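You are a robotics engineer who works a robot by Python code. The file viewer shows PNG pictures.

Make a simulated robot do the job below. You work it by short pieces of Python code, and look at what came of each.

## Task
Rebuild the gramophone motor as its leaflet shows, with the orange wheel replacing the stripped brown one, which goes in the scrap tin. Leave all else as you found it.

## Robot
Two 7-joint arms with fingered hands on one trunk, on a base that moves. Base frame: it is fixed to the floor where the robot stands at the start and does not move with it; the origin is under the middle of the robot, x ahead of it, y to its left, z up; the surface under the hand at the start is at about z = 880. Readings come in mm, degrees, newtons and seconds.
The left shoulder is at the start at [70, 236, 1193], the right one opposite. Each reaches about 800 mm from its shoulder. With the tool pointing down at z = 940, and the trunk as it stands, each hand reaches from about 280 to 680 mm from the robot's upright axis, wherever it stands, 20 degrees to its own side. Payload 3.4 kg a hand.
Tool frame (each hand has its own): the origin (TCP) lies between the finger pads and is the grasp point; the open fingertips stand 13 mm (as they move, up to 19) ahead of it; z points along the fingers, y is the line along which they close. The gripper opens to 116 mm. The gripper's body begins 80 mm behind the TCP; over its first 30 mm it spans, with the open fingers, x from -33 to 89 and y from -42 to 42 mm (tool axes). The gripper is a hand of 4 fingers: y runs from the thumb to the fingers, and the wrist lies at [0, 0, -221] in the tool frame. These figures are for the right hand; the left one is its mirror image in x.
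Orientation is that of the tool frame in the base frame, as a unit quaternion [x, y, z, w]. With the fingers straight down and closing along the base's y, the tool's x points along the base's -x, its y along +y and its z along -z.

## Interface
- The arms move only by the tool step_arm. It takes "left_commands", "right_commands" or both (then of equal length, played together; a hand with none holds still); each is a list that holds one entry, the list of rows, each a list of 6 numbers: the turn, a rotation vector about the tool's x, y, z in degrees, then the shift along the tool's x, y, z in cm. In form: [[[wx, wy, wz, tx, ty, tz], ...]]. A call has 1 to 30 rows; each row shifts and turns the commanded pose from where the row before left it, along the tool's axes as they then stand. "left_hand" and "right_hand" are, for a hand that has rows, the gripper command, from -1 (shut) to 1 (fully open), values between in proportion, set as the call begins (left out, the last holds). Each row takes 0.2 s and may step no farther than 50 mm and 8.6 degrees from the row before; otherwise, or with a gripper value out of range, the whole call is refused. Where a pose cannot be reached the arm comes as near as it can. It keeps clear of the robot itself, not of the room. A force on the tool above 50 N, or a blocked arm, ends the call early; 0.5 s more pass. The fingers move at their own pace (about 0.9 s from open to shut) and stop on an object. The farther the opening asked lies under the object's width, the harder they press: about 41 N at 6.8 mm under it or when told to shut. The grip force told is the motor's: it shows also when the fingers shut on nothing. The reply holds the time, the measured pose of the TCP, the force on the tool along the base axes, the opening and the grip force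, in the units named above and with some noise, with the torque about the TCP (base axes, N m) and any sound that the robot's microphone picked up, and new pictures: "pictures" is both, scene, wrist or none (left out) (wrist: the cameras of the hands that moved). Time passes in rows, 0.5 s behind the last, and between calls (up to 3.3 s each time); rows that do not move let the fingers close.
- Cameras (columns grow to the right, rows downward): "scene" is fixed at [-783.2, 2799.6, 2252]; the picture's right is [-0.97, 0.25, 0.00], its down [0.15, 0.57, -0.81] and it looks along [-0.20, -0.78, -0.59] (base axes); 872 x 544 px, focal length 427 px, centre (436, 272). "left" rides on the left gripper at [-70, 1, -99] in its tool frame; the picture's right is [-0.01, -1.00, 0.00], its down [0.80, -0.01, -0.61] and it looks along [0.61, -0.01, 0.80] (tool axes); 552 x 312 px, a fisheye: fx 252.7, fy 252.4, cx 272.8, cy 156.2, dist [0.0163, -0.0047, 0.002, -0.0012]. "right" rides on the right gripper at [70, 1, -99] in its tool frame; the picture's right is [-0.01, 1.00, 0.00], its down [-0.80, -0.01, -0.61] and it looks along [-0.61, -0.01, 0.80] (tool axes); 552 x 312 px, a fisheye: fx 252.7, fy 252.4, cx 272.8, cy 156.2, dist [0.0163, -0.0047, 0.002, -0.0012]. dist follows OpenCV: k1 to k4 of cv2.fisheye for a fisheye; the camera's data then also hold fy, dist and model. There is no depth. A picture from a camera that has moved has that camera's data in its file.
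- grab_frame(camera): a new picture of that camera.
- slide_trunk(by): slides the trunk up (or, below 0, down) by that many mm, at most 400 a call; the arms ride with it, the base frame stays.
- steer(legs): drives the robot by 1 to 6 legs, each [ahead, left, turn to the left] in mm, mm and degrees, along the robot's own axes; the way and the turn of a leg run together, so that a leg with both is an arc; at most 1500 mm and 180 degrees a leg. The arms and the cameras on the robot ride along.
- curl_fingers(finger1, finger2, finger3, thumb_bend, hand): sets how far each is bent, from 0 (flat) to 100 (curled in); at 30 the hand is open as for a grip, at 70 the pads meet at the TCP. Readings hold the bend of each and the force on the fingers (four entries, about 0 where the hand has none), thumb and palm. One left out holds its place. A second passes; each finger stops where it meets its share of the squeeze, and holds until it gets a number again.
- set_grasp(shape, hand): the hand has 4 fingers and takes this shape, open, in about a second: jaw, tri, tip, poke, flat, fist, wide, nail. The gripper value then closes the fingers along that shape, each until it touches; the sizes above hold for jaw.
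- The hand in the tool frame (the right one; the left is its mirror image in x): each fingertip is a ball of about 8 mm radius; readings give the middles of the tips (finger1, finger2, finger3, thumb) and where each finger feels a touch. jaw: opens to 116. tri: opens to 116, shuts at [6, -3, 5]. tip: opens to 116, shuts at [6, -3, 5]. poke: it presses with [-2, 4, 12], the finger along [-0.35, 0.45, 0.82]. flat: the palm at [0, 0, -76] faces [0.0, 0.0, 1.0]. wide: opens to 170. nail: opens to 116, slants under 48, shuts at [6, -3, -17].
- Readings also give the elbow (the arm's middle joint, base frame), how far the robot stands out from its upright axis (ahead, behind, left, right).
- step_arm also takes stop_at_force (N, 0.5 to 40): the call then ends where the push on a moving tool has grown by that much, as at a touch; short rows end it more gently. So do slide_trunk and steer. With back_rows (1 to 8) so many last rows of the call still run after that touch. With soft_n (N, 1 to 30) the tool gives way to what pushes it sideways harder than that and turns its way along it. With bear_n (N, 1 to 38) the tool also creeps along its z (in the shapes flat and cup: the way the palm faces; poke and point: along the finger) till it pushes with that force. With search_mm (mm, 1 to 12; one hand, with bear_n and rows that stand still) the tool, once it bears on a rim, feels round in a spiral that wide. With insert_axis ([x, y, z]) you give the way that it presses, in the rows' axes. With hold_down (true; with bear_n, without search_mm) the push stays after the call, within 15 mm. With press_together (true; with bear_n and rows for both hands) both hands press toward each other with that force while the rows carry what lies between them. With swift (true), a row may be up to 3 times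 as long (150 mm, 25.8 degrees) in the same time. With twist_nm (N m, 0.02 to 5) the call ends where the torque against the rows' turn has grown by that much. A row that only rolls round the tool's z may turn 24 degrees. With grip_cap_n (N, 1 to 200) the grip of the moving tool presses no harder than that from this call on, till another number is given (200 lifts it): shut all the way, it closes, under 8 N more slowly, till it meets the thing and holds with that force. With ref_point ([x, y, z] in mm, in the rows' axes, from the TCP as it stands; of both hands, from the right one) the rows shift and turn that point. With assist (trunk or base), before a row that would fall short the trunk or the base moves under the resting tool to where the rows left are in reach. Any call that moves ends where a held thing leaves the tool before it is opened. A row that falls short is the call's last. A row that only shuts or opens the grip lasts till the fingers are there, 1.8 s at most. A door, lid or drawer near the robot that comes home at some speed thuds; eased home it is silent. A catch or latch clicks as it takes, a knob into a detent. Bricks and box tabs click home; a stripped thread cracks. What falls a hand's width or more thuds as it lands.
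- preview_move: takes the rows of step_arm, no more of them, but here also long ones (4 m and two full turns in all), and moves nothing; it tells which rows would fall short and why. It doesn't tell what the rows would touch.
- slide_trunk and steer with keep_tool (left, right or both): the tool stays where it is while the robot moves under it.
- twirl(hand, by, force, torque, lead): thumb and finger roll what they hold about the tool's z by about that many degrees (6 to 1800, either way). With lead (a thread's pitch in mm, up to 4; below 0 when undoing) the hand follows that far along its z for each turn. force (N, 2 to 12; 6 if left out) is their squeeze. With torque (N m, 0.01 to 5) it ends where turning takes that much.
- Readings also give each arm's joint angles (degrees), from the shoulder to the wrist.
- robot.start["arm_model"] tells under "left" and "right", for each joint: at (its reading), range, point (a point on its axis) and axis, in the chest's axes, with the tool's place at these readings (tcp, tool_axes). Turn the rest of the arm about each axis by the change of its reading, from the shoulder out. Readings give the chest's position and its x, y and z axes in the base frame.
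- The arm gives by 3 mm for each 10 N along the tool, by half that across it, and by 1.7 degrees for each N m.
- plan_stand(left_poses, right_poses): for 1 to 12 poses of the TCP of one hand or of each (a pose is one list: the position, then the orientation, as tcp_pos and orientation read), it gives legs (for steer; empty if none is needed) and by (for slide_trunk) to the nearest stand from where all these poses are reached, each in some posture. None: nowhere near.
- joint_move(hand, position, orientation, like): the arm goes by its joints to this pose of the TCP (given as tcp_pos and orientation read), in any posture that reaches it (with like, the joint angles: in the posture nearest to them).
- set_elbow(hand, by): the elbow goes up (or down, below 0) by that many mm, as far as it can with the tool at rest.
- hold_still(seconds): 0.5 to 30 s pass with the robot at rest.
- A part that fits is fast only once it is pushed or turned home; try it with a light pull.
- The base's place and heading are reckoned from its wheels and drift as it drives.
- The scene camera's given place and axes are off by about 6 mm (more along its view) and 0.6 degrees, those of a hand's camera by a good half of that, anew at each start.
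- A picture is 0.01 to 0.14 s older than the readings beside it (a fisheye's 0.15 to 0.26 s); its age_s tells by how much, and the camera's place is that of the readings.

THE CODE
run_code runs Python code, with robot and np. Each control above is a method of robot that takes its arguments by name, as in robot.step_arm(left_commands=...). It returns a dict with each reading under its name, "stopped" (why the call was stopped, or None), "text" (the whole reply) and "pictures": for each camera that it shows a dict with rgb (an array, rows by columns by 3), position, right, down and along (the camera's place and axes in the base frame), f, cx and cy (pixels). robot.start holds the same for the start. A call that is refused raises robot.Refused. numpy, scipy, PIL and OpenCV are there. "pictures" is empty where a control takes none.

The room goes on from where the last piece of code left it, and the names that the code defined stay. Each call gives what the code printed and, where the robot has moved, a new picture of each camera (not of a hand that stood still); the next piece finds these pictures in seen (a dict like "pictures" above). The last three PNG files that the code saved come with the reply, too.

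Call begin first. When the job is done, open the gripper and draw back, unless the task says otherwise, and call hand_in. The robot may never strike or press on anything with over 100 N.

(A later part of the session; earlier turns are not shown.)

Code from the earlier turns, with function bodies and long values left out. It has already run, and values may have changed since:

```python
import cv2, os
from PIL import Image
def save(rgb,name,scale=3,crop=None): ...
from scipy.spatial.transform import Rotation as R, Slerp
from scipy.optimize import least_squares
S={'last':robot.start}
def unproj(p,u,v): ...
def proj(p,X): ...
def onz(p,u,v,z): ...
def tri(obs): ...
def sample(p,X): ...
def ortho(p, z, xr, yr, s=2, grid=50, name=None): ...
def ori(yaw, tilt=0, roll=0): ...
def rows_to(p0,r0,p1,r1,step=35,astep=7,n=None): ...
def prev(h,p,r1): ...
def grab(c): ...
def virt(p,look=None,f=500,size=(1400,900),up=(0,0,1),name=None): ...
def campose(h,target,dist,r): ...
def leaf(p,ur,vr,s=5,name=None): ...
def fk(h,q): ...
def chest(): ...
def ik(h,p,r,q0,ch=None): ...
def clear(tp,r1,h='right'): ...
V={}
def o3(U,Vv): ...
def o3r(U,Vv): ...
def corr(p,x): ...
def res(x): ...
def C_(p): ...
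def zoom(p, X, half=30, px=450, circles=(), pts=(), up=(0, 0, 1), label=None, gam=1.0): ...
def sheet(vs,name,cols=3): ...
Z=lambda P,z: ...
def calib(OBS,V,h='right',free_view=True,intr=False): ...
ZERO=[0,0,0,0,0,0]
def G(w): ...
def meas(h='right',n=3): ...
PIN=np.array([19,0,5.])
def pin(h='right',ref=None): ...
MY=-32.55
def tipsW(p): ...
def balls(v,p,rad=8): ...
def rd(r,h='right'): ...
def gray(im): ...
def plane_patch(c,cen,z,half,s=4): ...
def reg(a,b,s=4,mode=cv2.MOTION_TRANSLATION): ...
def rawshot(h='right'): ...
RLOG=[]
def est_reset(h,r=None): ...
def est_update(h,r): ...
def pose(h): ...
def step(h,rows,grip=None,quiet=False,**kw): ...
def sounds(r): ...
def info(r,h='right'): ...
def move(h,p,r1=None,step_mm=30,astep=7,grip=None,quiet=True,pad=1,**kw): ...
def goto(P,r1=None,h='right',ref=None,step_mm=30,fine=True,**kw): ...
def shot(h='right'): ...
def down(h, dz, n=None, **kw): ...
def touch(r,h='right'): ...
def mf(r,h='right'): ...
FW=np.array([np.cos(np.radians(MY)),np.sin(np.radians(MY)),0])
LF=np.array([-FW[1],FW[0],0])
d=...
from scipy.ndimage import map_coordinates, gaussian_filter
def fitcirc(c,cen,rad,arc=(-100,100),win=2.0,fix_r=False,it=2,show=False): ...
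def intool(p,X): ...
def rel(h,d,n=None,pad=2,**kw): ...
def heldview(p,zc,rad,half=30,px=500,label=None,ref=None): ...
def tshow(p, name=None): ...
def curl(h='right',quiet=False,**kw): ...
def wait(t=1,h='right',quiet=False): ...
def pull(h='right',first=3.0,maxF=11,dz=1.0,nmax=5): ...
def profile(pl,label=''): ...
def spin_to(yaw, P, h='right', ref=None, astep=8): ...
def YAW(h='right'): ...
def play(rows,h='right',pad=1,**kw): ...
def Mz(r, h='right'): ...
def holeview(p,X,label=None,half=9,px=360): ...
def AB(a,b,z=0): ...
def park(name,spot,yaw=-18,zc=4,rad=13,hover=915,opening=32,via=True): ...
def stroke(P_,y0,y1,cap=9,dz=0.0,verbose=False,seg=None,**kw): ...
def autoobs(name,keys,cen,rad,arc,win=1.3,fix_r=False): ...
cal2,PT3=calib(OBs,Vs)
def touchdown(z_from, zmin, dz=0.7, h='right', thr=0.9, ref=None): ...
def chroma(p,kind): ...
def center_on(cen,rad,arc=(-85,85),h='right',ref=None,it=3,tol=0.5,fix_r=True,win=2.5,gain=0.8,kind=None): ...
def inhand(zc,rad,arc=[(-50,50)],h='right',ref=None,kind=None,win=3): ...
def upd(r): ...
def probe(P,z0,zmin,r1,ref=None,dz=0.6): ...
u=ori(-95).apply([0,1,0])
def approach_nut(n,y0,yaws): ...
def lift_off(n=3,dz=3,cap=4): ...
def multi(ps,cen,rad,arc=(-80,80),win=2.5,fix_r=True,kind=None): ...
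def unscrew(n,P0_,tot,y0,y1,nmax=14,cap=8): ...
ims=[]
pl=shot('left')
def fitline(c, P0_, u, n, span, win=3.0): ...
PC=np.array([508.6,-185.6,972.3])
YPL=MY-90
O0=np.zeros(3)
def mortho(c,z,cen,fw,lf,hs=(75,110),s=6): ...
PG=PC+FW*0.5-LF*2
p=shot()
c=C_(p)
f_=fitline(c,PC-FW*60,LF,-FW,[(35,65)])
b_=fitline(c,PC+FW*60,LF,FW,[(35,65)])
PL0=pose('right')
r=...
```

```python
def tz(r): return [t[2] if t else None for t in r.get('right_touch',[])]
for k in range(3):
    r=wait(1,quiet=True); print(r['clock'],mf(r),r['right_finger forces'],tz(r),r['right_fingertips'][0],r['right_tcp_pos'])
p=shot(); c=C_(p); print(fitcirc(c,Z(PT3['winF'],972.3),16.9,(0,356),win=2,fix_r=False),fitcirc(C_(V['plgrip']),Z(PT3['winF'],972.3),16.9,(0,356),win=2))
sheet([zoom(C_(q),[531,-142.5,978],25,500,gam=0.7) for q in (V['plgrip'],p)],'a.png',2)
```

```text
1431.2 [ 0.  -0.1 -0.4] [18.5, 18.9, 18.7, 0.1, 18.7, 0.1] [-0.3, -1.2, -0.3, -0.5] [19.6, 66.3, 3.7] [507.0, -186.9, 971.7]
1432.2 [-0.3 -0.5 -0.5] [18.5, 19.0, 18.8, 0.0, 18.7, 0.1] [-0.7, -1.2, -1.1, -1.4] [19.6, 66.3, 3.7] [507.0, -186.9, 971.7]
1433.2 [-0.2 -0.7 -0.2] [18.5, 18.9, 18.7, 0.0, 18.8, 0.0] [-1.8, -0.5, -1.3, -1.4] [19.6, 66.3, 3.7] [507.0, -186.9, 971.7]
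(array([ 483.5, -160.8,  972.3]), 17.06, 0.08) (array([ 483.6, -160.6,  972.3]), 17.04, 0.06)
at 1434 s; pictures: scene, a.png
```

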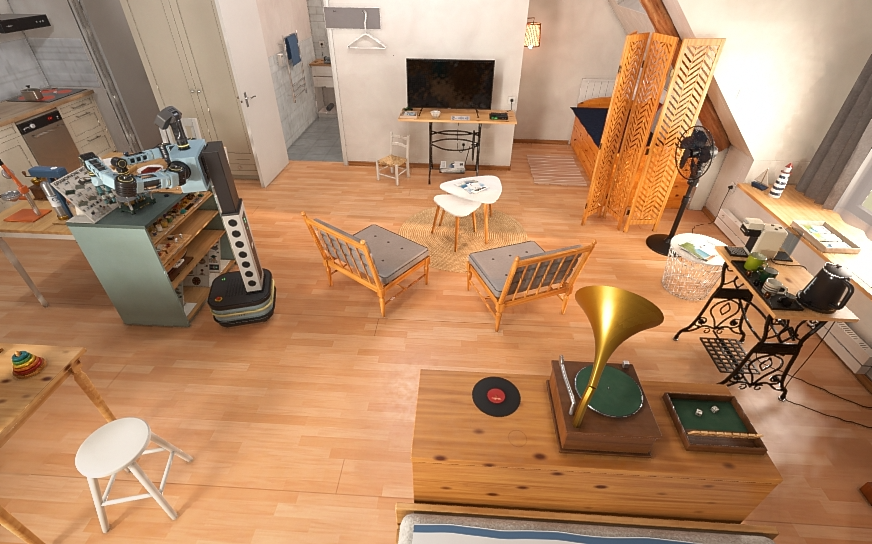

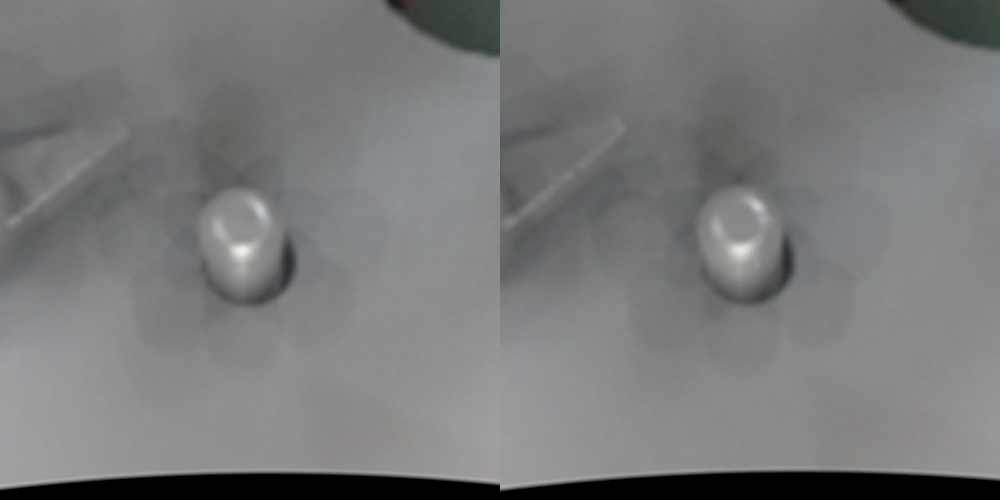

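```python
import inspect
r=robot.hold_still(seconds=0.5)
print(r['text'])
```

```text
clock: 1434.2
left_tcp_pos: [460.7, 228.5, 1151.0]
left_orientation: [-0.26, 0.966, 0.0, -0.001]
left_contact_force: [0.3, 0.3, 0.6]
left_mean force: [-0.17, 0.21, -0.05]
left_moment: [0.03, 0.01, -0.01]
left_grip_width: 115.7
left_grip_force: 0.0
left_shape: jaw
left_bend: [30.0, 30.0, 30.0, 30.0]
left_finger forces: [0.0, 0.1, 0.0, 0.0, 0.1, 0.0]
left_fingertips: [[-18.8, 66.1, 5.5], [19.3, 65.1, 4.4], [19.3, -67.1, 5.8], [-19.6, -66.1, 4.9]]
left_joint angles: [104.6, 53.3, -84.8, 102.2, -77.7, 104.5, -9.1]
left_elbow: [249.2, 436.9, 1293.4]
right_tcp_pos: [507.1, -186.9, 971.8]
right_orientation: [0.877, 0.48, -0.001, 0.001]
right_contact_force: [0.3, -0.5, -0.1]
right_mean force: [0.17, -0.79, -0.36]
right_moment: [-0.03, -0.03, -0.02]
right_grip_width: 110.8
right_grip_force: 22.1
right_shape: wide
right_bend: [30.0, 30.0, 30.0, 32.0]
right_finger forces: [19.4, 19.6, 19.2, 0.0, 19.2, 0.0]
right_fingertips: [[19.6, 66.3, 3.7], [-18.5, 65.7, 4.0], [-19.0, -66.8, 4.1], [17.9, -66.1, 3.7]]
right_touch: [[19.1, 60.3, -0.6], [-19.2, 59.3, -1.1], [-19.2, -59.8, -1.0], [18.4, -59.7, -1.3]]
right_joint angles: [70.0, 41.1, -71.8, 92.8, 75.1, -95.4, 81.2]
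right_elbow: [282.7, -394.5, 1169.6]
trunk travel left (down, up): [-748.0, 192.0]
robot x, y, heading: [0.3, 0.8, -0.2]
stands out: [585.0, 263.0, 505.0, 468.0]
chest position: [3.7, 0.3, 1242.8]
chest axes: [[1.0, 0.0, -0.003], [0.0, 1.0, 0.0], [0.003, 0.0, 1.0]]
at 1434 s; pictures: scene
```

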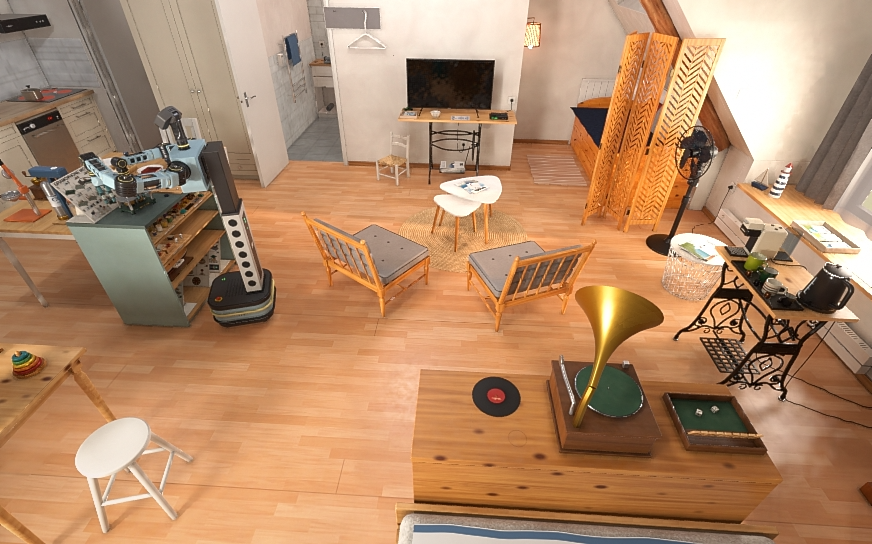

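```python
p=shot('right')
Image.fromarray(p['rgb']).resize((1104,624),Image.LANCZOS).save('a.png')
```

```text
at 1435 s; pictures: scene, a.png
```

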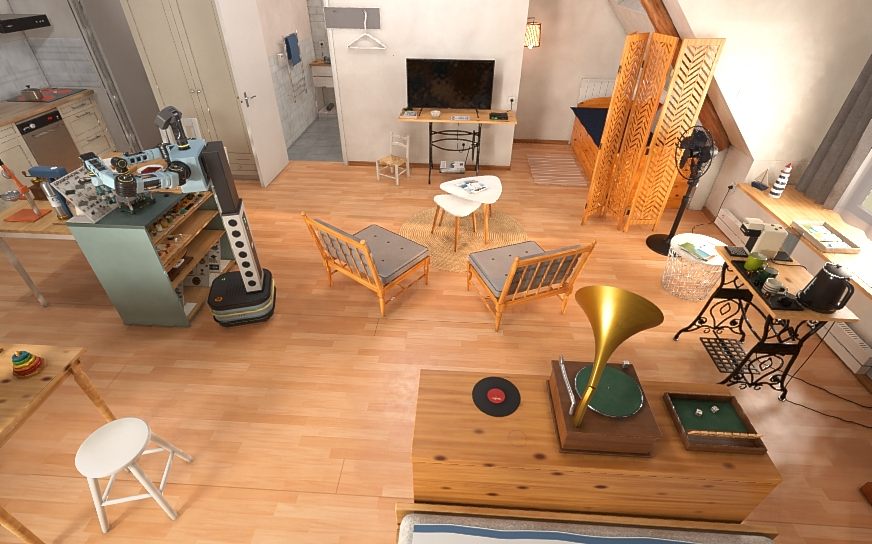

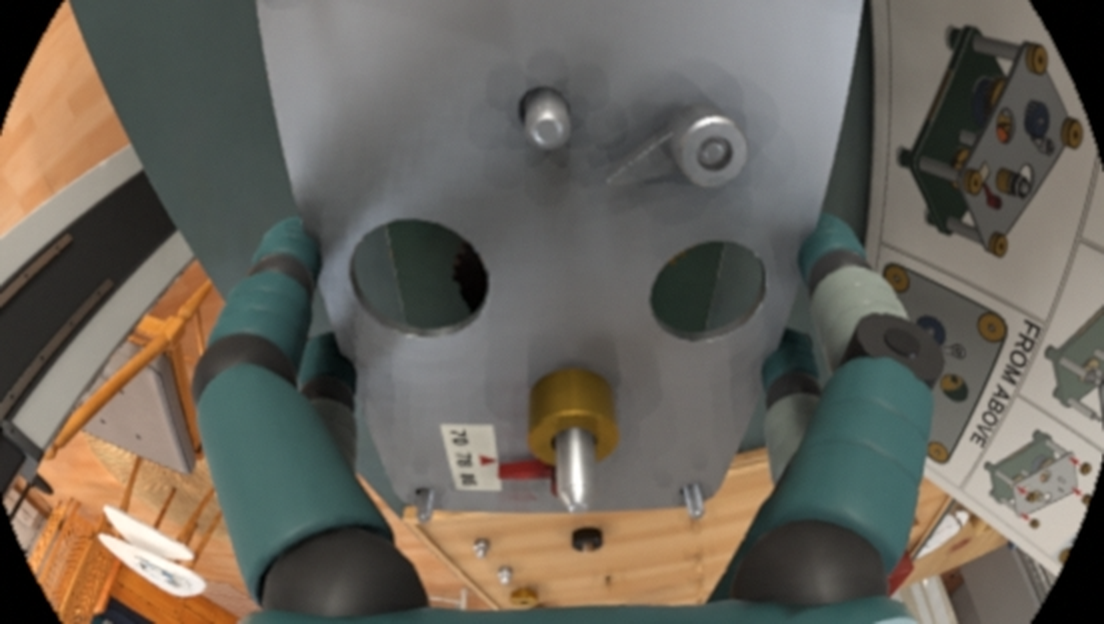

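```python
for x in RLOG[-14:]: print(x[1],x[2],x[7])
def plate_h(p=None):
    p=p or shot('right'); c=C_(p)
    X,rr,e=fitcirc(chroma(c,'gold'),[494.6,-213.2,988],12,(-80,80),win=3,fix_r=True)
    return X,rr,e
print(pose('right')[0], PL0)
for k in range(4):
    r=rel('right',[0,0,0.6],n=1,pad=3); print(r['right_tcp_pos'],r['right_mean force'],tz(r),r['right_finger forces'],r['right_grip_width'])
p=shot('right')
Image.fromarray(p['rgb']).resize((1104,624),Image.LANCZOS).save('a.png')
```

```text
1410.1 [436.8, -303.5, 1086.0] [-0.4, 1.0, 0.3]
1412.0 [436.9, -303.5, 1086.0] [-0.1, 0.3, -0.9]
1414.0 [436.9, -303.5, 1086.0] [0.2, 0.9, 0.3]
1417.6 [507.6, -184.0, 1043.8] [-1.1, 0.1, 0.2]
1419.3 [507.3, -186.2, 989.6] [-0.6, 0.5, 0.4]
1419.8 [507.3, -186.2, 989.6] [-0.7, -0.2, 0.4]
1422.0 [507.0, -188.1, 965.7] [0.0, 0.8, 0.3]
1424.3 [507.0, -188.1, 965.7] [0.2, -0.7, -0.2]
1426.1 [507.3, -186.3, 967.9] [0.1, -0.5, 2.7]
1426.8 [506.5, -187.2, 968.0] [-0.6, -0.7, 5.7]
1428.0 [506.4, -187.0, 968.2] [-0.7, -1.3, 2.8]
1428.7 [506.3, -187.2, 968.5] [-1.0, 1.1, -0.9]
1429.4 [506.9, -186.3, 969.7] [-0.6, -1.0, -1.0]
1430.2 [506.9, -187.0, 971.6] [-0.2, -0.5, -0.8]
[ 507.3 -187.3  971.4] (array([ 507.8, -187.7,  966.3]), Rotation.from_matrix(array([[ 0.5,  0.8, -0. ],
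                            [ 0.8, -0.5, -0. ],
                            [-0. , -0. , -1. ]])))
[507.3, -186.9, 971.2] [0.16, -0.03, -1.25] [-0.9, 0.0, -0.3, 0.4] [19.0, 19.4, 19.0, 0.0, 19.3, 0.0] 110.9
[507.4, -186.9, 971.2] [-0.59, -0.91, -0.54] [0.4, 0.9, 0.6, 0.4] [19.0, 19.5, 19.2, 0.1, 19.1, 0.1] 110.9
[507.9, -186.4, 973.6] [0.09, -0.74, -1.25] [0.8, 0.6, 1.1, 1.5] [18.5, 18.9, 18.4, 0.0, 18.5, 0.0] 110.9
[507.9, -186.4, 973.7] [0.12, -0.98, -0.9] [0.7, 0.8, 0.7, 1.4] [18.5, 18.9, 18.4, 0.0, 18.4, 0.0] 110.9
at 1439 s; pictures: scene, a.png
```

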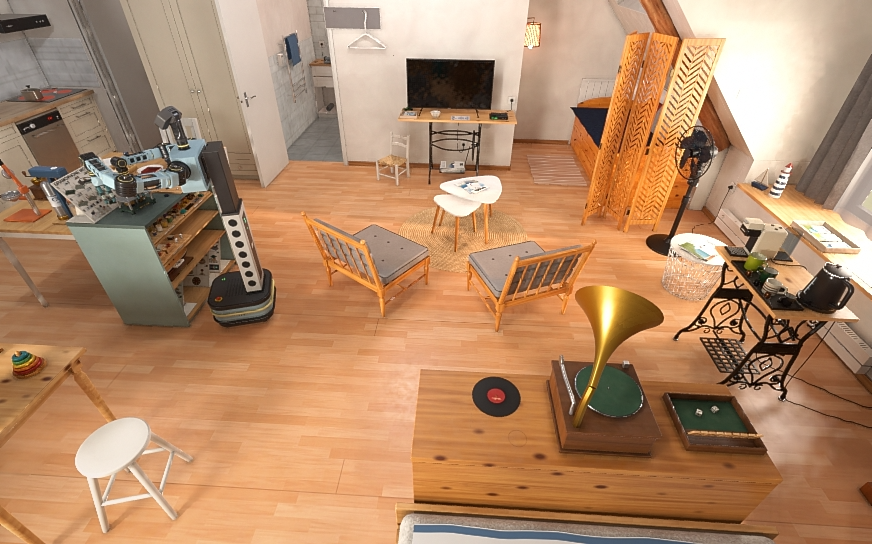

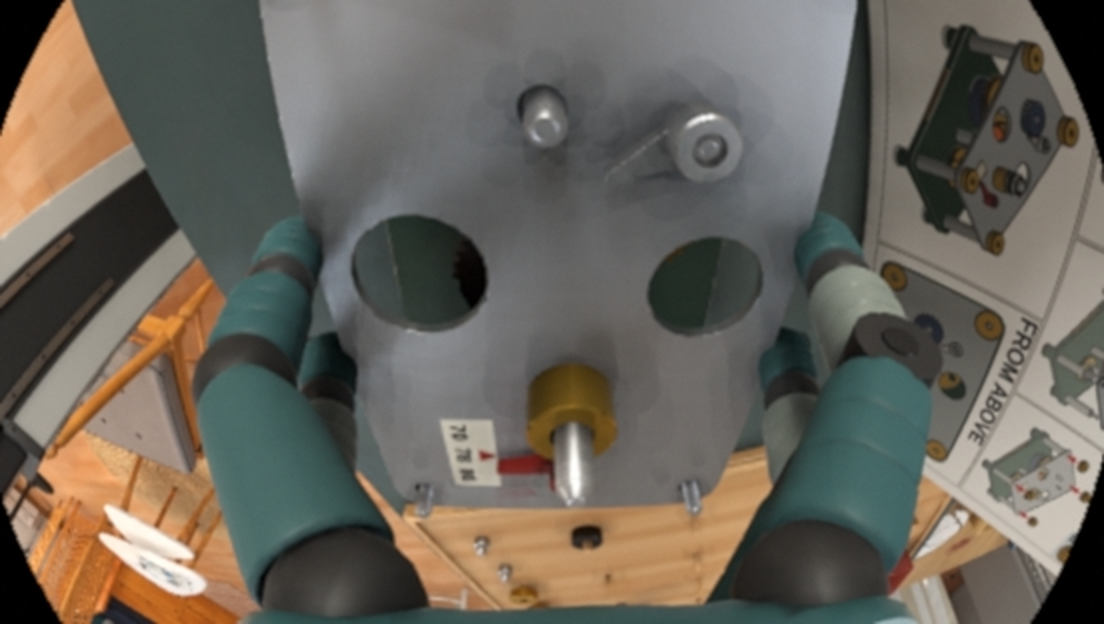

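```python
def platefit(p,z=972.3):
    c=C_(p)
    F_,rf,e1=fitcirc(c,[484,-160,z],17,(-180,176),win=3)
    B_,rb,e2=fitcirc(c,[541,-201.5,z],15,(-180,176),win=3)
    return F_,rf,B_,rb,np.linalg.norm(F_-B_),e1,e2
print(platefit(p)); print(p['position'],p['tcp'])
print(len(V), [ (i,np.round(v['position']).tolist()) for i,v in list(enumerate(V))[-6:]] if isinstance(V,list) else list(V.keys()))
for k in range(3):
    r=wait(3,quiet=True); print(r['right_mean force'],tz(r),r['right_finger forces'])
p2=shot('right'); print(platefit(p2))
c=C_(p2)
vs=[zoom(c,[530.8,-142.8,978],16,400,[((530.8,-142.8,986),3)]),zoom(c,[494.6,-213.2,992],25,400,[((494.6,-213.2,988),12)]),zoom(c,[423.4,-230,978],20,400,pts=[(423.4,-230,972.3),(423.4,-230,984.5)]),zoom(c,[504.1,-281.7,978],20,400,pts=[(504.1,-281.7,972.3),(504.1,-281.7,984.5)])]
sheet(vs,'a.png',2)
```

```text
(array([ 483.5, -160.4,  972.3]), 17.06, array([ 541.3, -202. ,  972.3]), 15.07, np.float64(71.15003515910924), 0.09, 0.08)
[ 546.4 -127.8 1072.3] [ 507.6 -186.9  973.4]
21 [0, 1, 2, 3, 5, 6, 7, 8, 9, 10, 'collar_up', 11, 'A1a', 'collar_peg', 'ptr0', 'ptr1', 'br58', 'br-30', 'br-150', 'pl0', 'plgrip']
[0.49, -0.59, -0.89] [1.0, 0.2, 0.8, 0.8] [18.6, 18.9, 18.3, 0.1, 18.4, 0.0]
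[0.5, -0.84, -0.73] [0.5, 1.1, 0.4, 0.0] [18.6, 18.9, 18.2, 0.0, 18.4, 0.0]
[0.45, -0.64, -0.72] [0.3, 0.9, 0.5, 0.9] [18.4, 18.9, 18.5, 0.0, 18.2, 0.0]
(array([ 483.5, -160.5,  972.3]), 17.05, array([ 541.3, -201.9,  972.3]), 15.07, np.float64(71.09330961452112), 0.08, 0.09)
at 1448 s; pictures: scene, a.png
```

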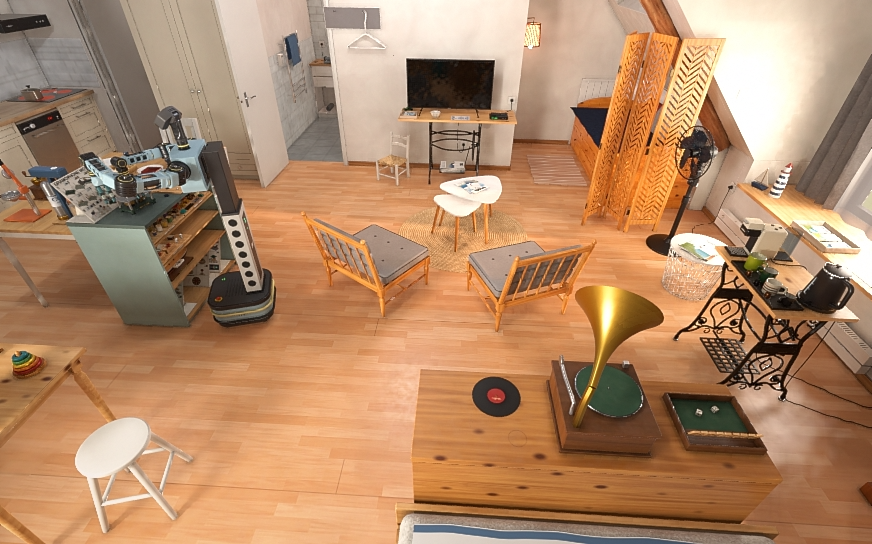

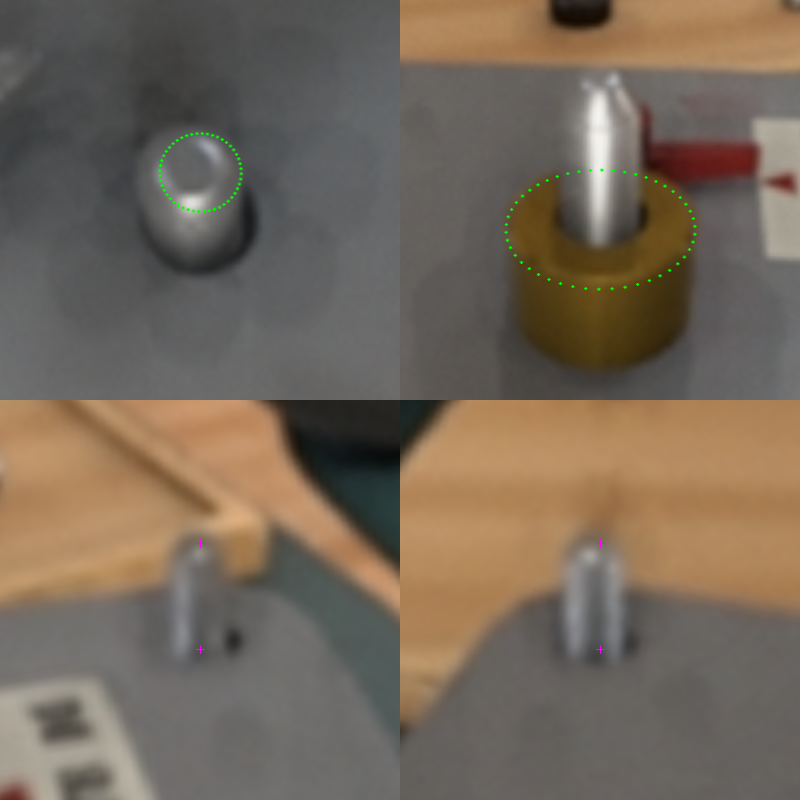

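```python
for k in ['pl0','plgrip','br58','ptr1']:
    q=V[k]
    try:
        print(k,q['tcp'],platefit(q))
    except Exception as e: print(k,e)
q=V['plgrip']
vs=[]
for pp in (q,p2):
    c=C_(pp)
    vs+=[zoom(c,[530.8,-142.8,978],16,400,[((530.8,-142.8,986),3)]),zoom(c,[494.6,-213.2,992],25,400,[((494.6,-213.2,988),12)]),zoom(c,[423.4,-230,978],20,400,pts=[(423.4,-230,972.3),(423.4,-230,984.5)]),zoom(c,[504.1,-281.7,978],20,400,pts=[(504.1,-281.7,972.3),(504.1,-281.7,984.5)])]
sheet(vs,'a.png',4)
```

```text
pl0 [ 508.  -184.6 1044.2] (array([ 484.6, -161. ,  972.3]), 16.75, array([ 542. , -202.1,  972.3]), 14.77, np.float64(70.61975112985323), 0.06, 0.1)
plgrip [ 506.9 -186.8  967.8] (array([ 483.6, -160.6,  972.3]), 17.04, array([ 541.2, -201.7,  972.3]), 14.96, np.float64(70.77788378943353), 0.07, 0.09)
br58 [ 514.6 -265.5 1017.1] (array([ 483.1, -160. ,  972.3]), 16.82, array([ 540.7, -200.9,  972.3]), 14.81, np.float64(70.62467711890301), 0.29, 0.06)
ptr1 [ 497.5 -232.7 1017.7] (array([ 484.3, -159.7,  972.3]), 16.96, array([ 541.3, -201.1,  972.3]), 14.83, np.float64(70.46339943448068), 0.05, 0.12)
at 1448 s; pictures: a.png
```

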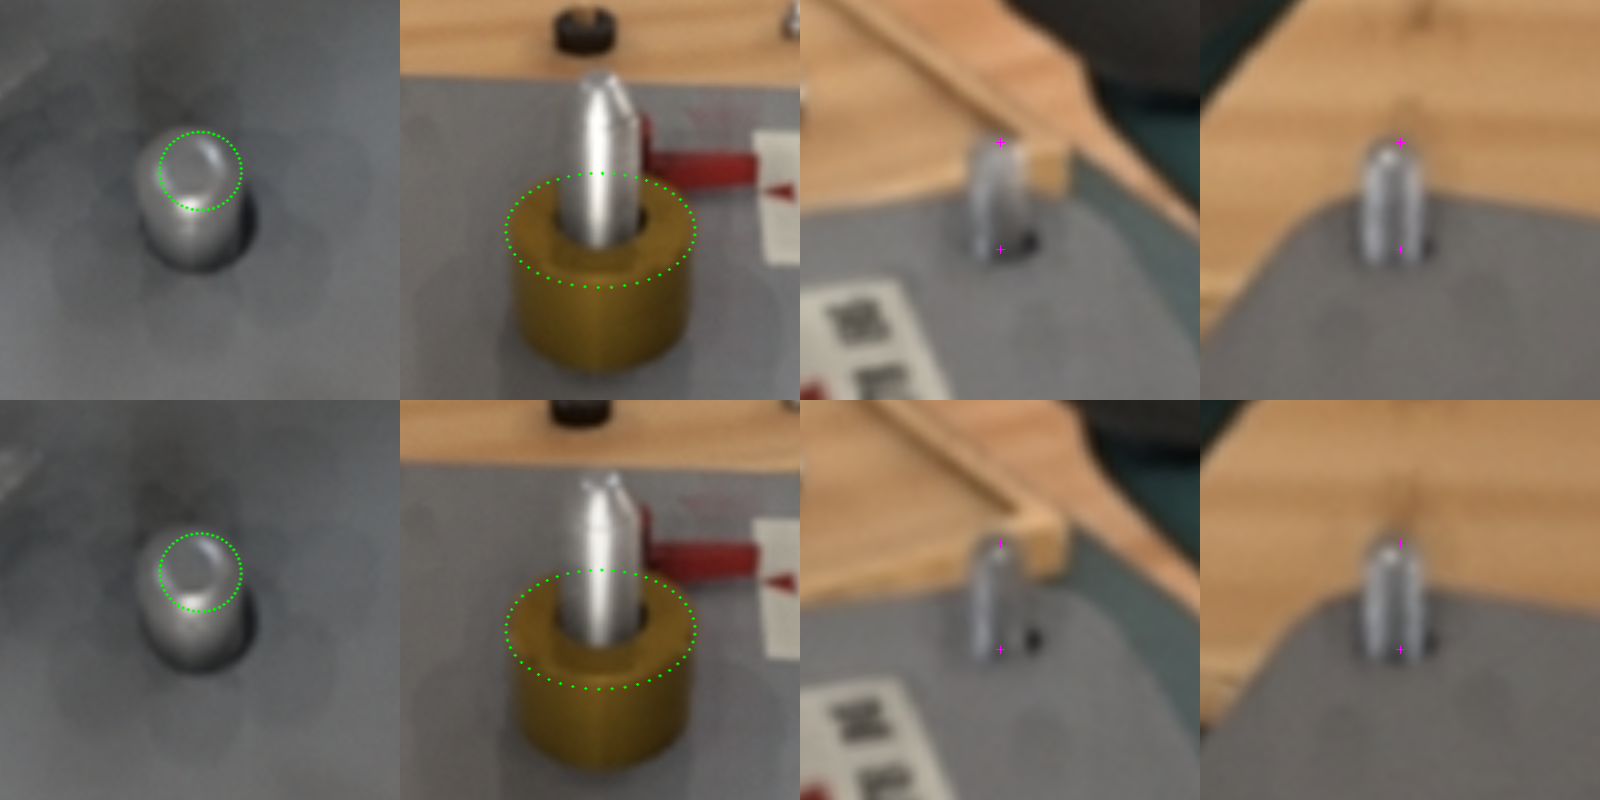

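```python
r=step('right',[ZERO]*4,grip=132/85-1,quiet=True); print(r['right_finger forces'],r['right_mean force'])
r=move('right',[507.6,-186.9,966.3],ori(YPL),step_mm=4,pad=2); print(r['right_tcp_pos'],r['right_mean force'],r['right_finger forces'])
pa=shot('right'); print(platefit(pa))
r=step('right',[ZERO]*8,grip=-1,grip_cap_n=12,quiet=True); print(r['right_tcp_pos'],r['right_mean force'],r['right_finger forces'],r['right_touch'],r['right_fingertips'])
r=wait(1)
r=rel('right',[0,0,6],n=1,pad=2); print(r['text'])
pb=shot('right'); print(pb['tcp'],platefit(pb))
r=wait(2)
```

```text
[0.0, 0.0, 0.0, 0.0, 0.0, 0.1] [0.17, -0.33, -0.15]
[507.4, -186.5, 966.9] [0.09, 0.1, -0.25] [0.1, 0.1, 0.1, 0.0, 0.0, 0.0]
(array([ 483.5, -160.4,  972.3]), 16.99, array([ 541.1, -201.6,  972.3]), 14.94, np.float64(70.82699693612734), 0.07, 0.08)
[506.7, -187.7, 967.4] [-0.67, 0.36, 2.4] [11.5, 10.6, 11.0, 0.1, 12.4, 0.1] [[18.9, 59.4, -3.8], [-19.0, 60.4, -3.6], [-19.0, -60.2, -3.8], [18.3, -59.2, -3.7]] [[19.2, 68.2, 2.8], [-18.4, 66.9, 3.5], [-18.2, -67.2, 3.7], [17.9, -66.8, 5.0]]
wait [29.0, 29.0, 29.0, 31.0] [[19.2, 68.2, 2.8], [-18.4, 66.9, 3.5], [-18.2, -67.2, 3.7], [17.9, -66.8, 5.0]] gf 11.8 [11.5, 10.6, 11.2, 0.1, 12.4, 0.0] F [-1.19, 0.31, 3.66] [[18.3, 60.3, -3.8], [-18.8, 59.9, -4.2], [-19.1, -60.2, -3.6], [17.7, -60.7, -4.3]]
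clock: 1455.8
left_tcp_pos: [460.8, 228.6, 1151.1]
left_orientation: [-0.26, 0.966, 0.0, -0.001]
left_contact_force: [-1.0, -1.1, -1.2]
left_mean force: [-0.05, -0.03, -0.33]
left_moment: [-0.03, 0.0, 0.02]
left_grip_width: 115.7
left_grip_force: 0.1
left_shape: jaw
left_bend: [30.0, 30.0, 30.0, 30.0]
left_finger forces: [0.0, 0.1, 0.0, 0.0, 0.0, 0.0]
left_fingertips: [[-18.8, 66.1, 5.5], [19.3, 65.1, 4.4], [19.3, -67.1, 5.8], [-19.6, -66.1, 4.9]]
left_joint angles: [104.7, 53.3, -84.8, 102.2, -77.6, 104.6, -9.1]
left_elbow: [249.7, 439.4, 1288.2]
right_tcp_pos: [509.0, -187.6, 972.0]
right_orientation: [0.877, 0.48, 0.001, 0.004]
right_contact_force: [0.5, -0.5, -2.4]
right_mean force: [-0.4, 0.82, -1.67]
right_moment: [-0.02, -0.05, 0.0]
right_grip_width: 113.5
right_grip_force: 11.9
right_shape: wide
right_bend: [29.0, 29.0, 30.0, 31.0]
right_finger forces: [10.5, 9.8, 9.6, 0.0, 10.4, 0.0]
right_fingertips: [[19.1, 66.6, 3.6], [-18.8, 66.5, 4.4], [-18.5, -66.1, 4.0], [18.2, -66.1, 3.6]]
right_touch: [[19.4, 60.9, 0.4], [-19.2, 61.4, -0.5], [-19.4, -58.8, -1.0], [18.1, -59.4, -0.1]]
right_joint angles: [69.8, 41.3, -71.6, 93.4, 74.7, -95.4, 81.4]
right_elbow: [282.8, -397.4, 1174.6]
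right joints allow a turn about the tool's z of: [90.0, -250.0]
trunk travel left (down, up): [-748.0, 192.0]
robot x, y, heading: [0.3, 0.8, -0.2]
stands out: [586.0, 263.0, 505.0, 469.0]
chest position: [4.7, 0.2, 1241.1]
chest axes: [[1.0, 0.0, -0.0032], [0.0, 1.0, -0.0001], [0.0032, 0.0001, 1.0]]
[ 507.6 -187.3  973. ] (array([ 484. , -161.5,  972.3]), 17.15, array([ 542. , -203.2,  972.3]), 15.09, np.float64(71.41370191494065), 0.09, 0.07)
wait [30.0, 30.0, 30.0, 31.0] [[19.1, 66.6, 3.6], [-19.6, 65.7, 3.8], [-18.5, -66.1, 4.0], [18.2, -66.1, 3.6]] gf 12.6 [11.1, 10.5, 10.4, 0.1, 10.3, 0.0] F [0.45, -0.37, -0.32] [[19.2, 59.3, 1.4], [-19.1, 59.7, 1.2], [-18.6, -60.1, -0.2], [17.8, -60.1, -0.1]]
at 1458 s; pictures: scene, right
```

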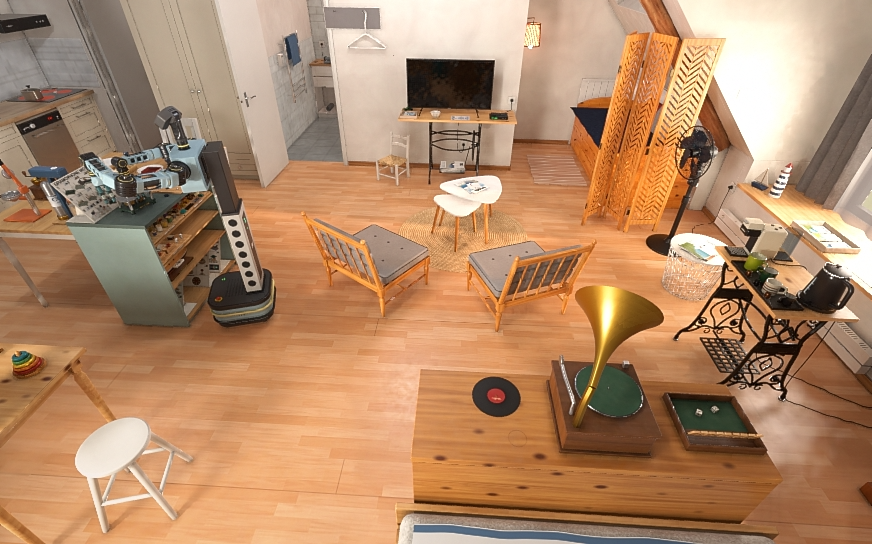

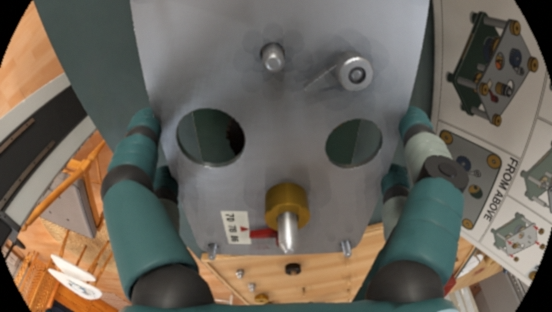

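```python
r=step('right',[ZERO]*2,grip=102/85-1,grip_cap_n=16,quiet=True); print(r['right_mean force'],tz(r),r['right_finger forces'])
for k in range(4):
    r=rel('right',[0,0,1.2],n=1,pad=4); p=shot('right'); f=platefit(p)
    print(pose('right')[0],r['right_mean force'],tz(r),r['right_finger forces'],r['right_grip_width'],'plate up %.1f'%((1-70.7/f[4])*(p['position'][2]-972.3)))
    if min(r['right_finger forces'][:3])<3: break
```

```text
[0.48, -0.74, -0.44] [0.5, 0.5, -0.1, 0.6] [14.1, 14.6, 13.3, 0.0, 14.5, 0.0]
[ 507.7 -187.1  973.4] [-0.01, -0.9, -0.03] [1.8, 1.5, 1.2, 0.7] [14.0, 14.3, 13.3, 0.0, 14.4, 0.1] 113.5 plate up 0.1
[ 507.7 -187.1  974.6] [-0.19, -0.47, -0.7] [3.2, 3.4, 2.1, 1.3] [13.6, 13.4, 12.9, 0.0, 14.0, 0.0] 113.5 plate up 0.0
[ 507.7 -186.9  975.7] [-0.37, -0.48, -1.13] [4.5, 3.6, 3.8, 2.7] [13.4, 13.0, 12.6, 0.0, 13.7, 0.0] 113.6 plate up 0.3
[ 507.7 -186.9  977. ] [-0.16, 0.33, -1.49] [5.6, 5.2, 4.8, 3.9] [13.0, 12.7, 12.8, 0.1, 13.3, 0.0] 112.8 plate up 0.5
at 1465 s; pictures: scene, right
```

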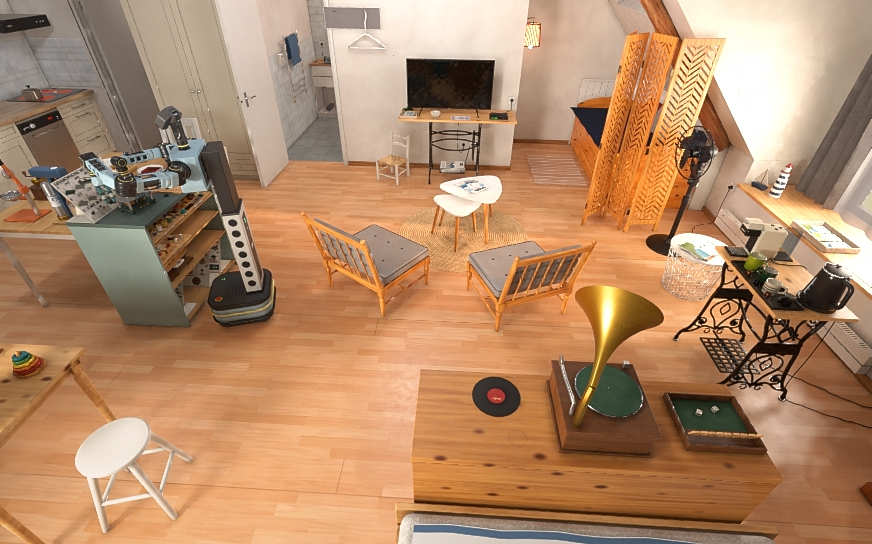

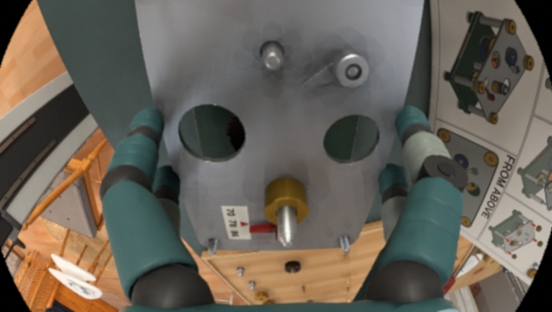

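```python
def pup(p=None):
    p=p or shot('right'); f=platefit(p); return round((1-70.7/f[4])*(p['position'][2]-972.3),2)
for k in range(3):
    r=wait(2,quiet=True); print(r['right_mean force'],r['right_touch'],r['right_finger forces'],r['right_grip_width'],pup())
print(r['right_fingertips'])
p=shot('right'); c=C_(p)
t=p['tcp']; rot=p['rot']
vs=[zoom(c,t+rot.apply([19,s*63,0]),28,600,up=tuple(rot.apply([0,0,-1]))) for s in (1,-1)]
sheet(vs,'a.png',2)
```

```text
[-0.14, 0.45, -1.2] [[19.2, 60.4, 4.4], [-18.7, 59.9, 4.5], [-19.0, -60.1, 3.8], [18.1, -60.5, 4.4]] [13.1, 12.6, 12.7, 0.0, 13.3, 0.1] 112.8 0.52
[0.01, 0.21, -1.1] [[19.1, 60.0, 5.0], [-18.8, 59.2, 5.9], [-18.7, -60.3, 3.6], [17.9, -60.4, 3.3]] [13.0, 13.0, 12.6, 0.0, 13.5, 0.0] 112.8 0.55
[0.14, 0.26, -0.87] [[18.4, 60.4, 5.1], [-19.1, 60.1, 4.7], [-19.4, -60.1, 3.7], [17.9, -60.1, 4.2]] [13.1, 12.9, 12.5, 0.1, 13.5, 0.0] 112.8 0.56
[[19.1, 64.8, 4.3], [-18.9, 65.3, 3.6], [-19.1, -65.3, 4.6], [17.7, -64.8, 3.9]]
at 1473 s; pictures: scene, a.png
```

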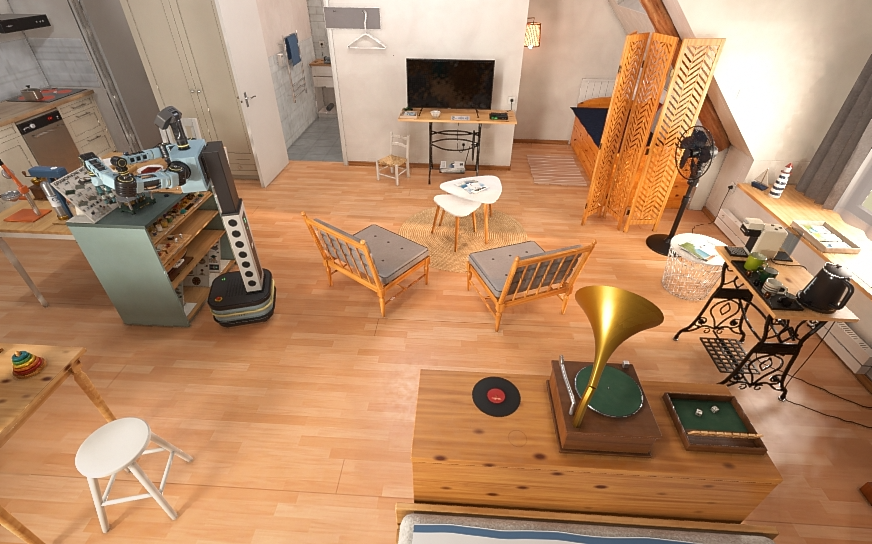

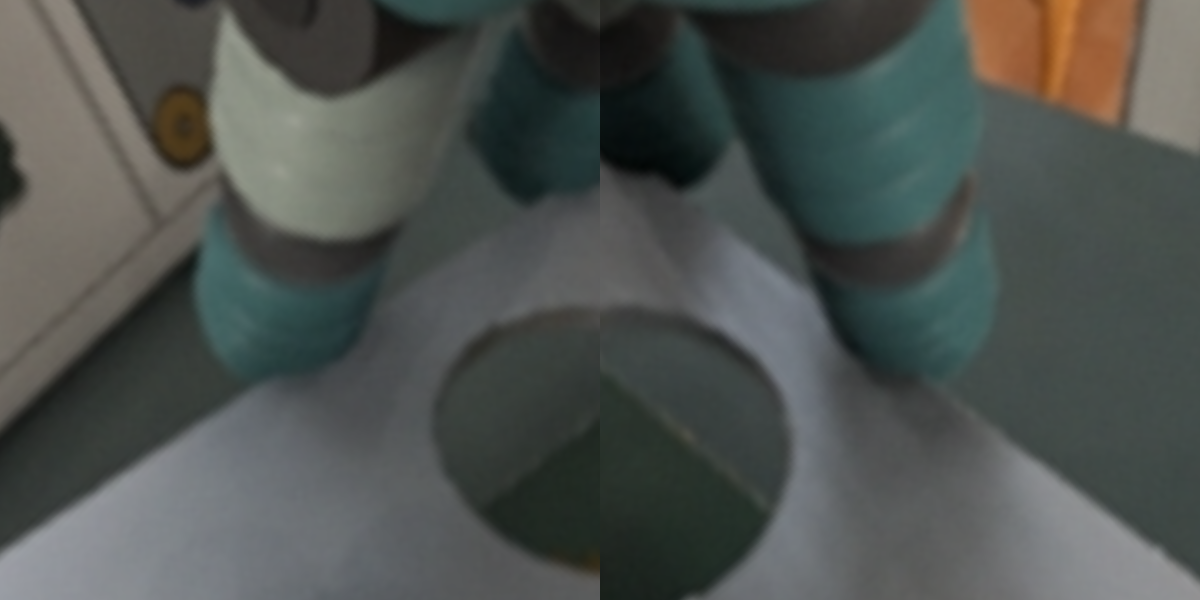

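```python
for k in range(3):
    r=rel('right',[0,0,-1.3],n=1,pad=0); print('inst',r['right_contact_force'],r['right_tcp_pos'],tz(r))
    r=wait(0.5,quiet=True); print('   ',r['right_mean force'],tz(r),r['right_finger forces'])
    r=wait(1.5,quiet=True); print('   ',r['right_mean force'],tz(r),r['right_finger forces'],pup())
    if r['right_mean force'][2]>6: break
```

```text
inst [1.0, -0.5, 1.3] [507.5, -186.6, 977.2] [5.0, 5.1, 3.6, 3.9]
    [1.29, -1.4, 1.34] [4.6, 4.8, 4.4, 4.2] [13.3, 13.6, 12.3, 0.1, 13.3, 0.0]
    [1.11, -1.0, 1.66] [4.7, 4.9, 4.0, 3.0] [13.3, 14.1, 12.2, 0.0, 13.9, 0.0] 0.14
inst [0.8, -0.6, 2.1] [507.4, -186.4, 977.0] [4.3, 5.2, 4.8, 4.7]
    [0.8, -1.4, 3.53] [4.9, 5.2, 3.3, 4.1] [13.5, 14.1, 12.4, 0.0, 13.8, 0.0]
    [0.52, -1.31, 3.65] [4.7, 5.1, 3.9, 4.4] [13.2, 14.3, 12.2, 0.0, 14.0, 0.1] -0.05
inst [0.9, 0.3, 5.5] [507.5, -186.4, 976.8] [4.7, 4.5, 3.9, 4.1]
    [1.07, -0.45, 5.77] [4.9, 5.1, 4.9, 3.8] [13.2, 14.0, 12.1, 0.0, 14.0, 0.0]
    [0.81, -1.53, 6.41] [5.4, 4.8, 3.4, 3.5] [13.2, 14.0, 12.1, 0.0, 13.9, 0.0] -0.22
at 1482 s; pictures: scene
```

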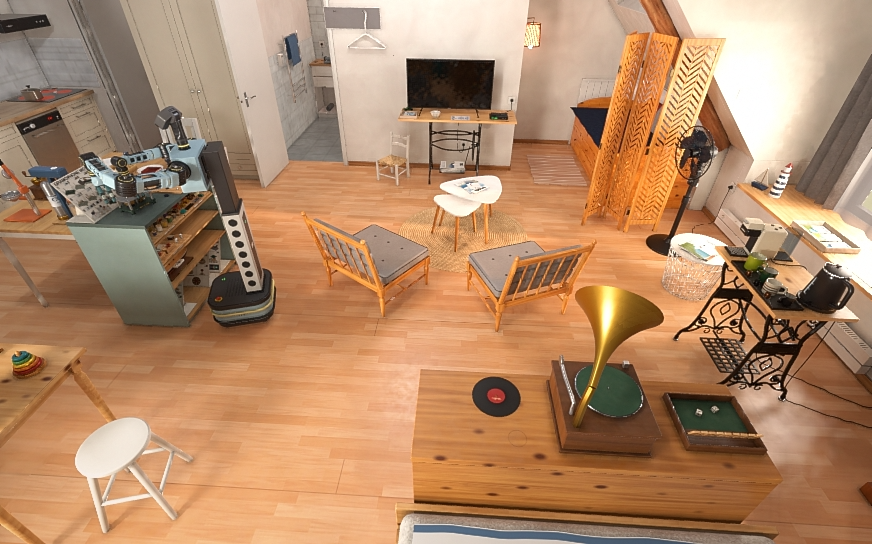

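```python
r=rel('right',[0,0,3.0],n=2,pad=1); print(r['right_mean force'])
r=step('right',[ZERO]*4,grip=134/85-1,quiet=True); print(r['right_finger forces'],r['right_mean force'])
r=rel('right',[0,0,70],n=6,pad=1)
r=upd(robot.set_grasp(shape='jaw',hand='right'))
r=step('right',[ZERO]*4,grip=G(50),quiet=True); print(r['right_fingertips'],r['right_grip_width'])
SPc=np.array([494.6,-213.2]); WF=np.array([483.7,-160.4]); WB=np.array([541.2,-201.7])
u=(WB-WF)/np.linalg.norm(WB-WF); WEB=(WF+17*u+WB-15*u)/2
d=SPc-WEB; YP2=np.degrees(np.arctan2(d[1],d[0])); print(WEB,np.linalg.norm(d),YP2)
TP2=21.6
P1=np.r_[SPc-d/np.linalg.norm(d)*38*np.cos(np.radians(TP2)),968.5]
R2=ori(YP2,TP2); print(P1,P1+R2.apply([-38,0,0]))
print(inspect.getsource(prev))
```

```text
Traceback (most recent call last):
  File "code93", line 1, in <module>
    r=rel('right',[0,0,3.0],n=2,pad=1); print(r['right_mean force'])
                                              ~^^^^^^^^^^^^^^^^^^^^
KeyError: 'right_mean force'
at 1483 s; pictures: scene
```

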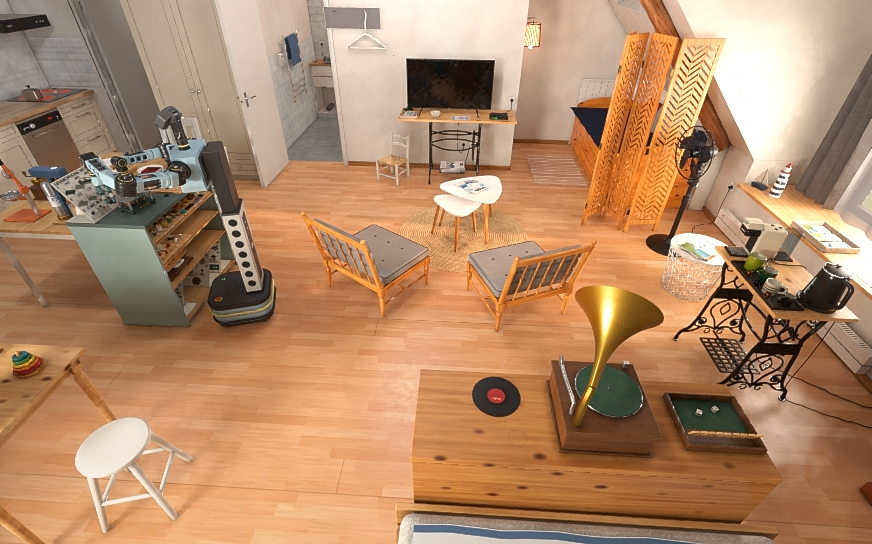

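```python
r=step('right',[ZERO]*4,grip=134/85-1,quiet=True); print(r['right_finger forces'],mf(r))
r=rel('right',[0,0,70],n=6,pad=1)
r=upd(robot.set_grasp(shape='jaw',hand='right'))
r=step('right',[ZERO]*4,grip=G(50),quiet=True); print(r['right_fingertips'],r['right_grip_width'])
SPc=np.array([494.6,-213.2]); WF=np.array([483.7,-160.4]); WB=np.array([541.2,-201.7])
u=(WB-WF)/np.linalg.norm(WB-WF); WEB=(WF+17*u+WB-15*u)/2
d=SPc-WEB; YP2=np.degrees(np.arctan2(d[1],d[0])); print(WEB,np.linalg.norm(d),YP2)
TP2=21.6
P1=np.r_[SPc-d/np.linalg.norm(d)*38*np.cos(np.radians(TP2)),968.5]
R2=ori(YP2,TP2); print(P1,P1+R2.apply([-38,0,0]))
```

```text
[0.0, 0.0, 0.1, 0.1, 0.0, 0.1] [ 0.2 -0.6  0.7]
[[18.4, 32.5, 5.1], [-18.4, 32.6, 5.0], [-19.4, -33.6, 5.1], [18.3, -33.0, 5.4]] 50.2
[ 513.3 -181.6] 36.670556529004294 -120.59159873322122
[ 512.6 -182.8  968.5] [ 494.6 -213.2  982.5]
at 1489 s; pictures: scene, right
```

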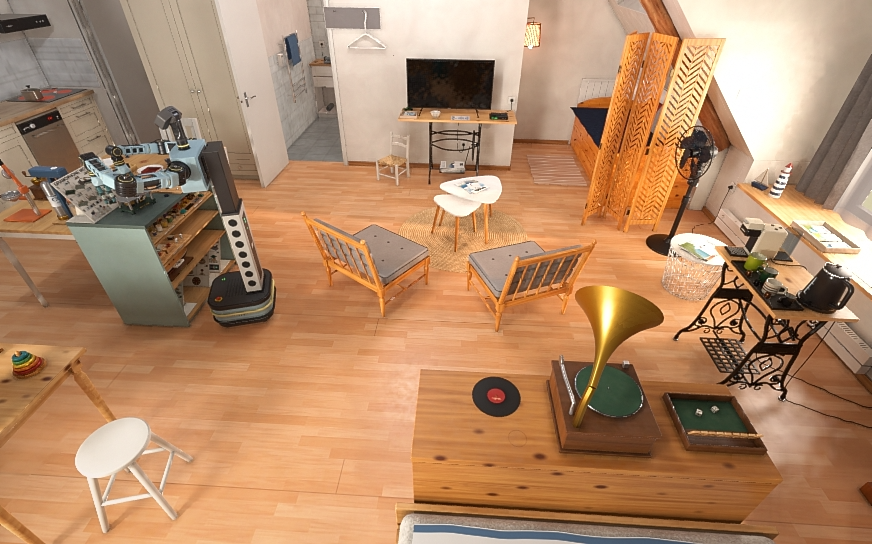

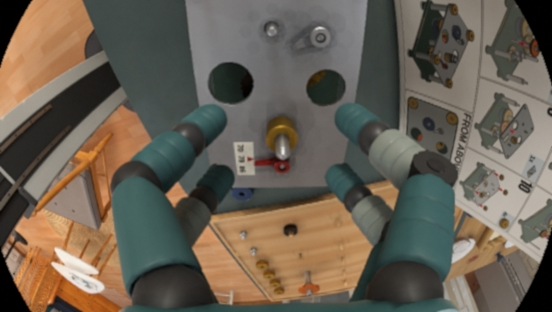

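```python
tcpg=P1-R2.apply(PIN); print(tcpg)
prev('right',tcpg,R2)
# park pose: plate centre to AB(536,-330), turned by +14.55
dyaw=-18-MY; Rz=R.from_euler('z',dyaw,degrees=True)
PCp=AB(536,-330,0)[:2]; 
P1p=np.r_[PCp+Rz.apply(np.r_[P1[:2]-PC[:2],0])[:2],968.5-967.3+904.5]; R2p=Rz*R2
print(P1p); prev('right',P1p-R2p.apply(PIN),R2p)
r=goto(P1+[0,0,45],R2,step_mm=15); info(r); print(r['right_joint angles'])
p=shot('right'); print(platefit(p)); V['pl2h']=p
```

```text
[ 504.5 -196.4  980.1]
every row is in reach
right fingertips at the last pose, as now bent (base frame): [[541.0, -200.0, 968.0], [524.0, -230.0, 982.0], [467.0, -197.0, 982.0], [484.0, -167.0, 969.0]]
[ 410.9 -475.8  905.7]
every row is in reach
right fingertips at the last pose, as now bent (base frame): [[444.0, -485.0, 904.0], [434.0, -519.0, 918.0], [371.0, -501.0, 918.0], [380.0, -468.0, 905.0]]
r t 1491.1 pos [505.3, -196.7, 1024.6] yaw -120.3 F [0.4, -0.1, -0.3] M [-0.01, -0.03, 0.02] w 50.2 gf 0.0 ff [0.1, 0.0, 0.1, 0.1, 0.1, 0.0] stop None
[89.5, 28.3, -90.7, 78.1, 85.8, -110.0, 79.5]
(array([ 483.8, -160. ,  972.3]), 16.94, array([ 541.3, -201.4,  972.3]), 14.98, np.float64(70.85840977440823), 0.06, 0.08)
at 1492 s; pictures: scene, right
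```

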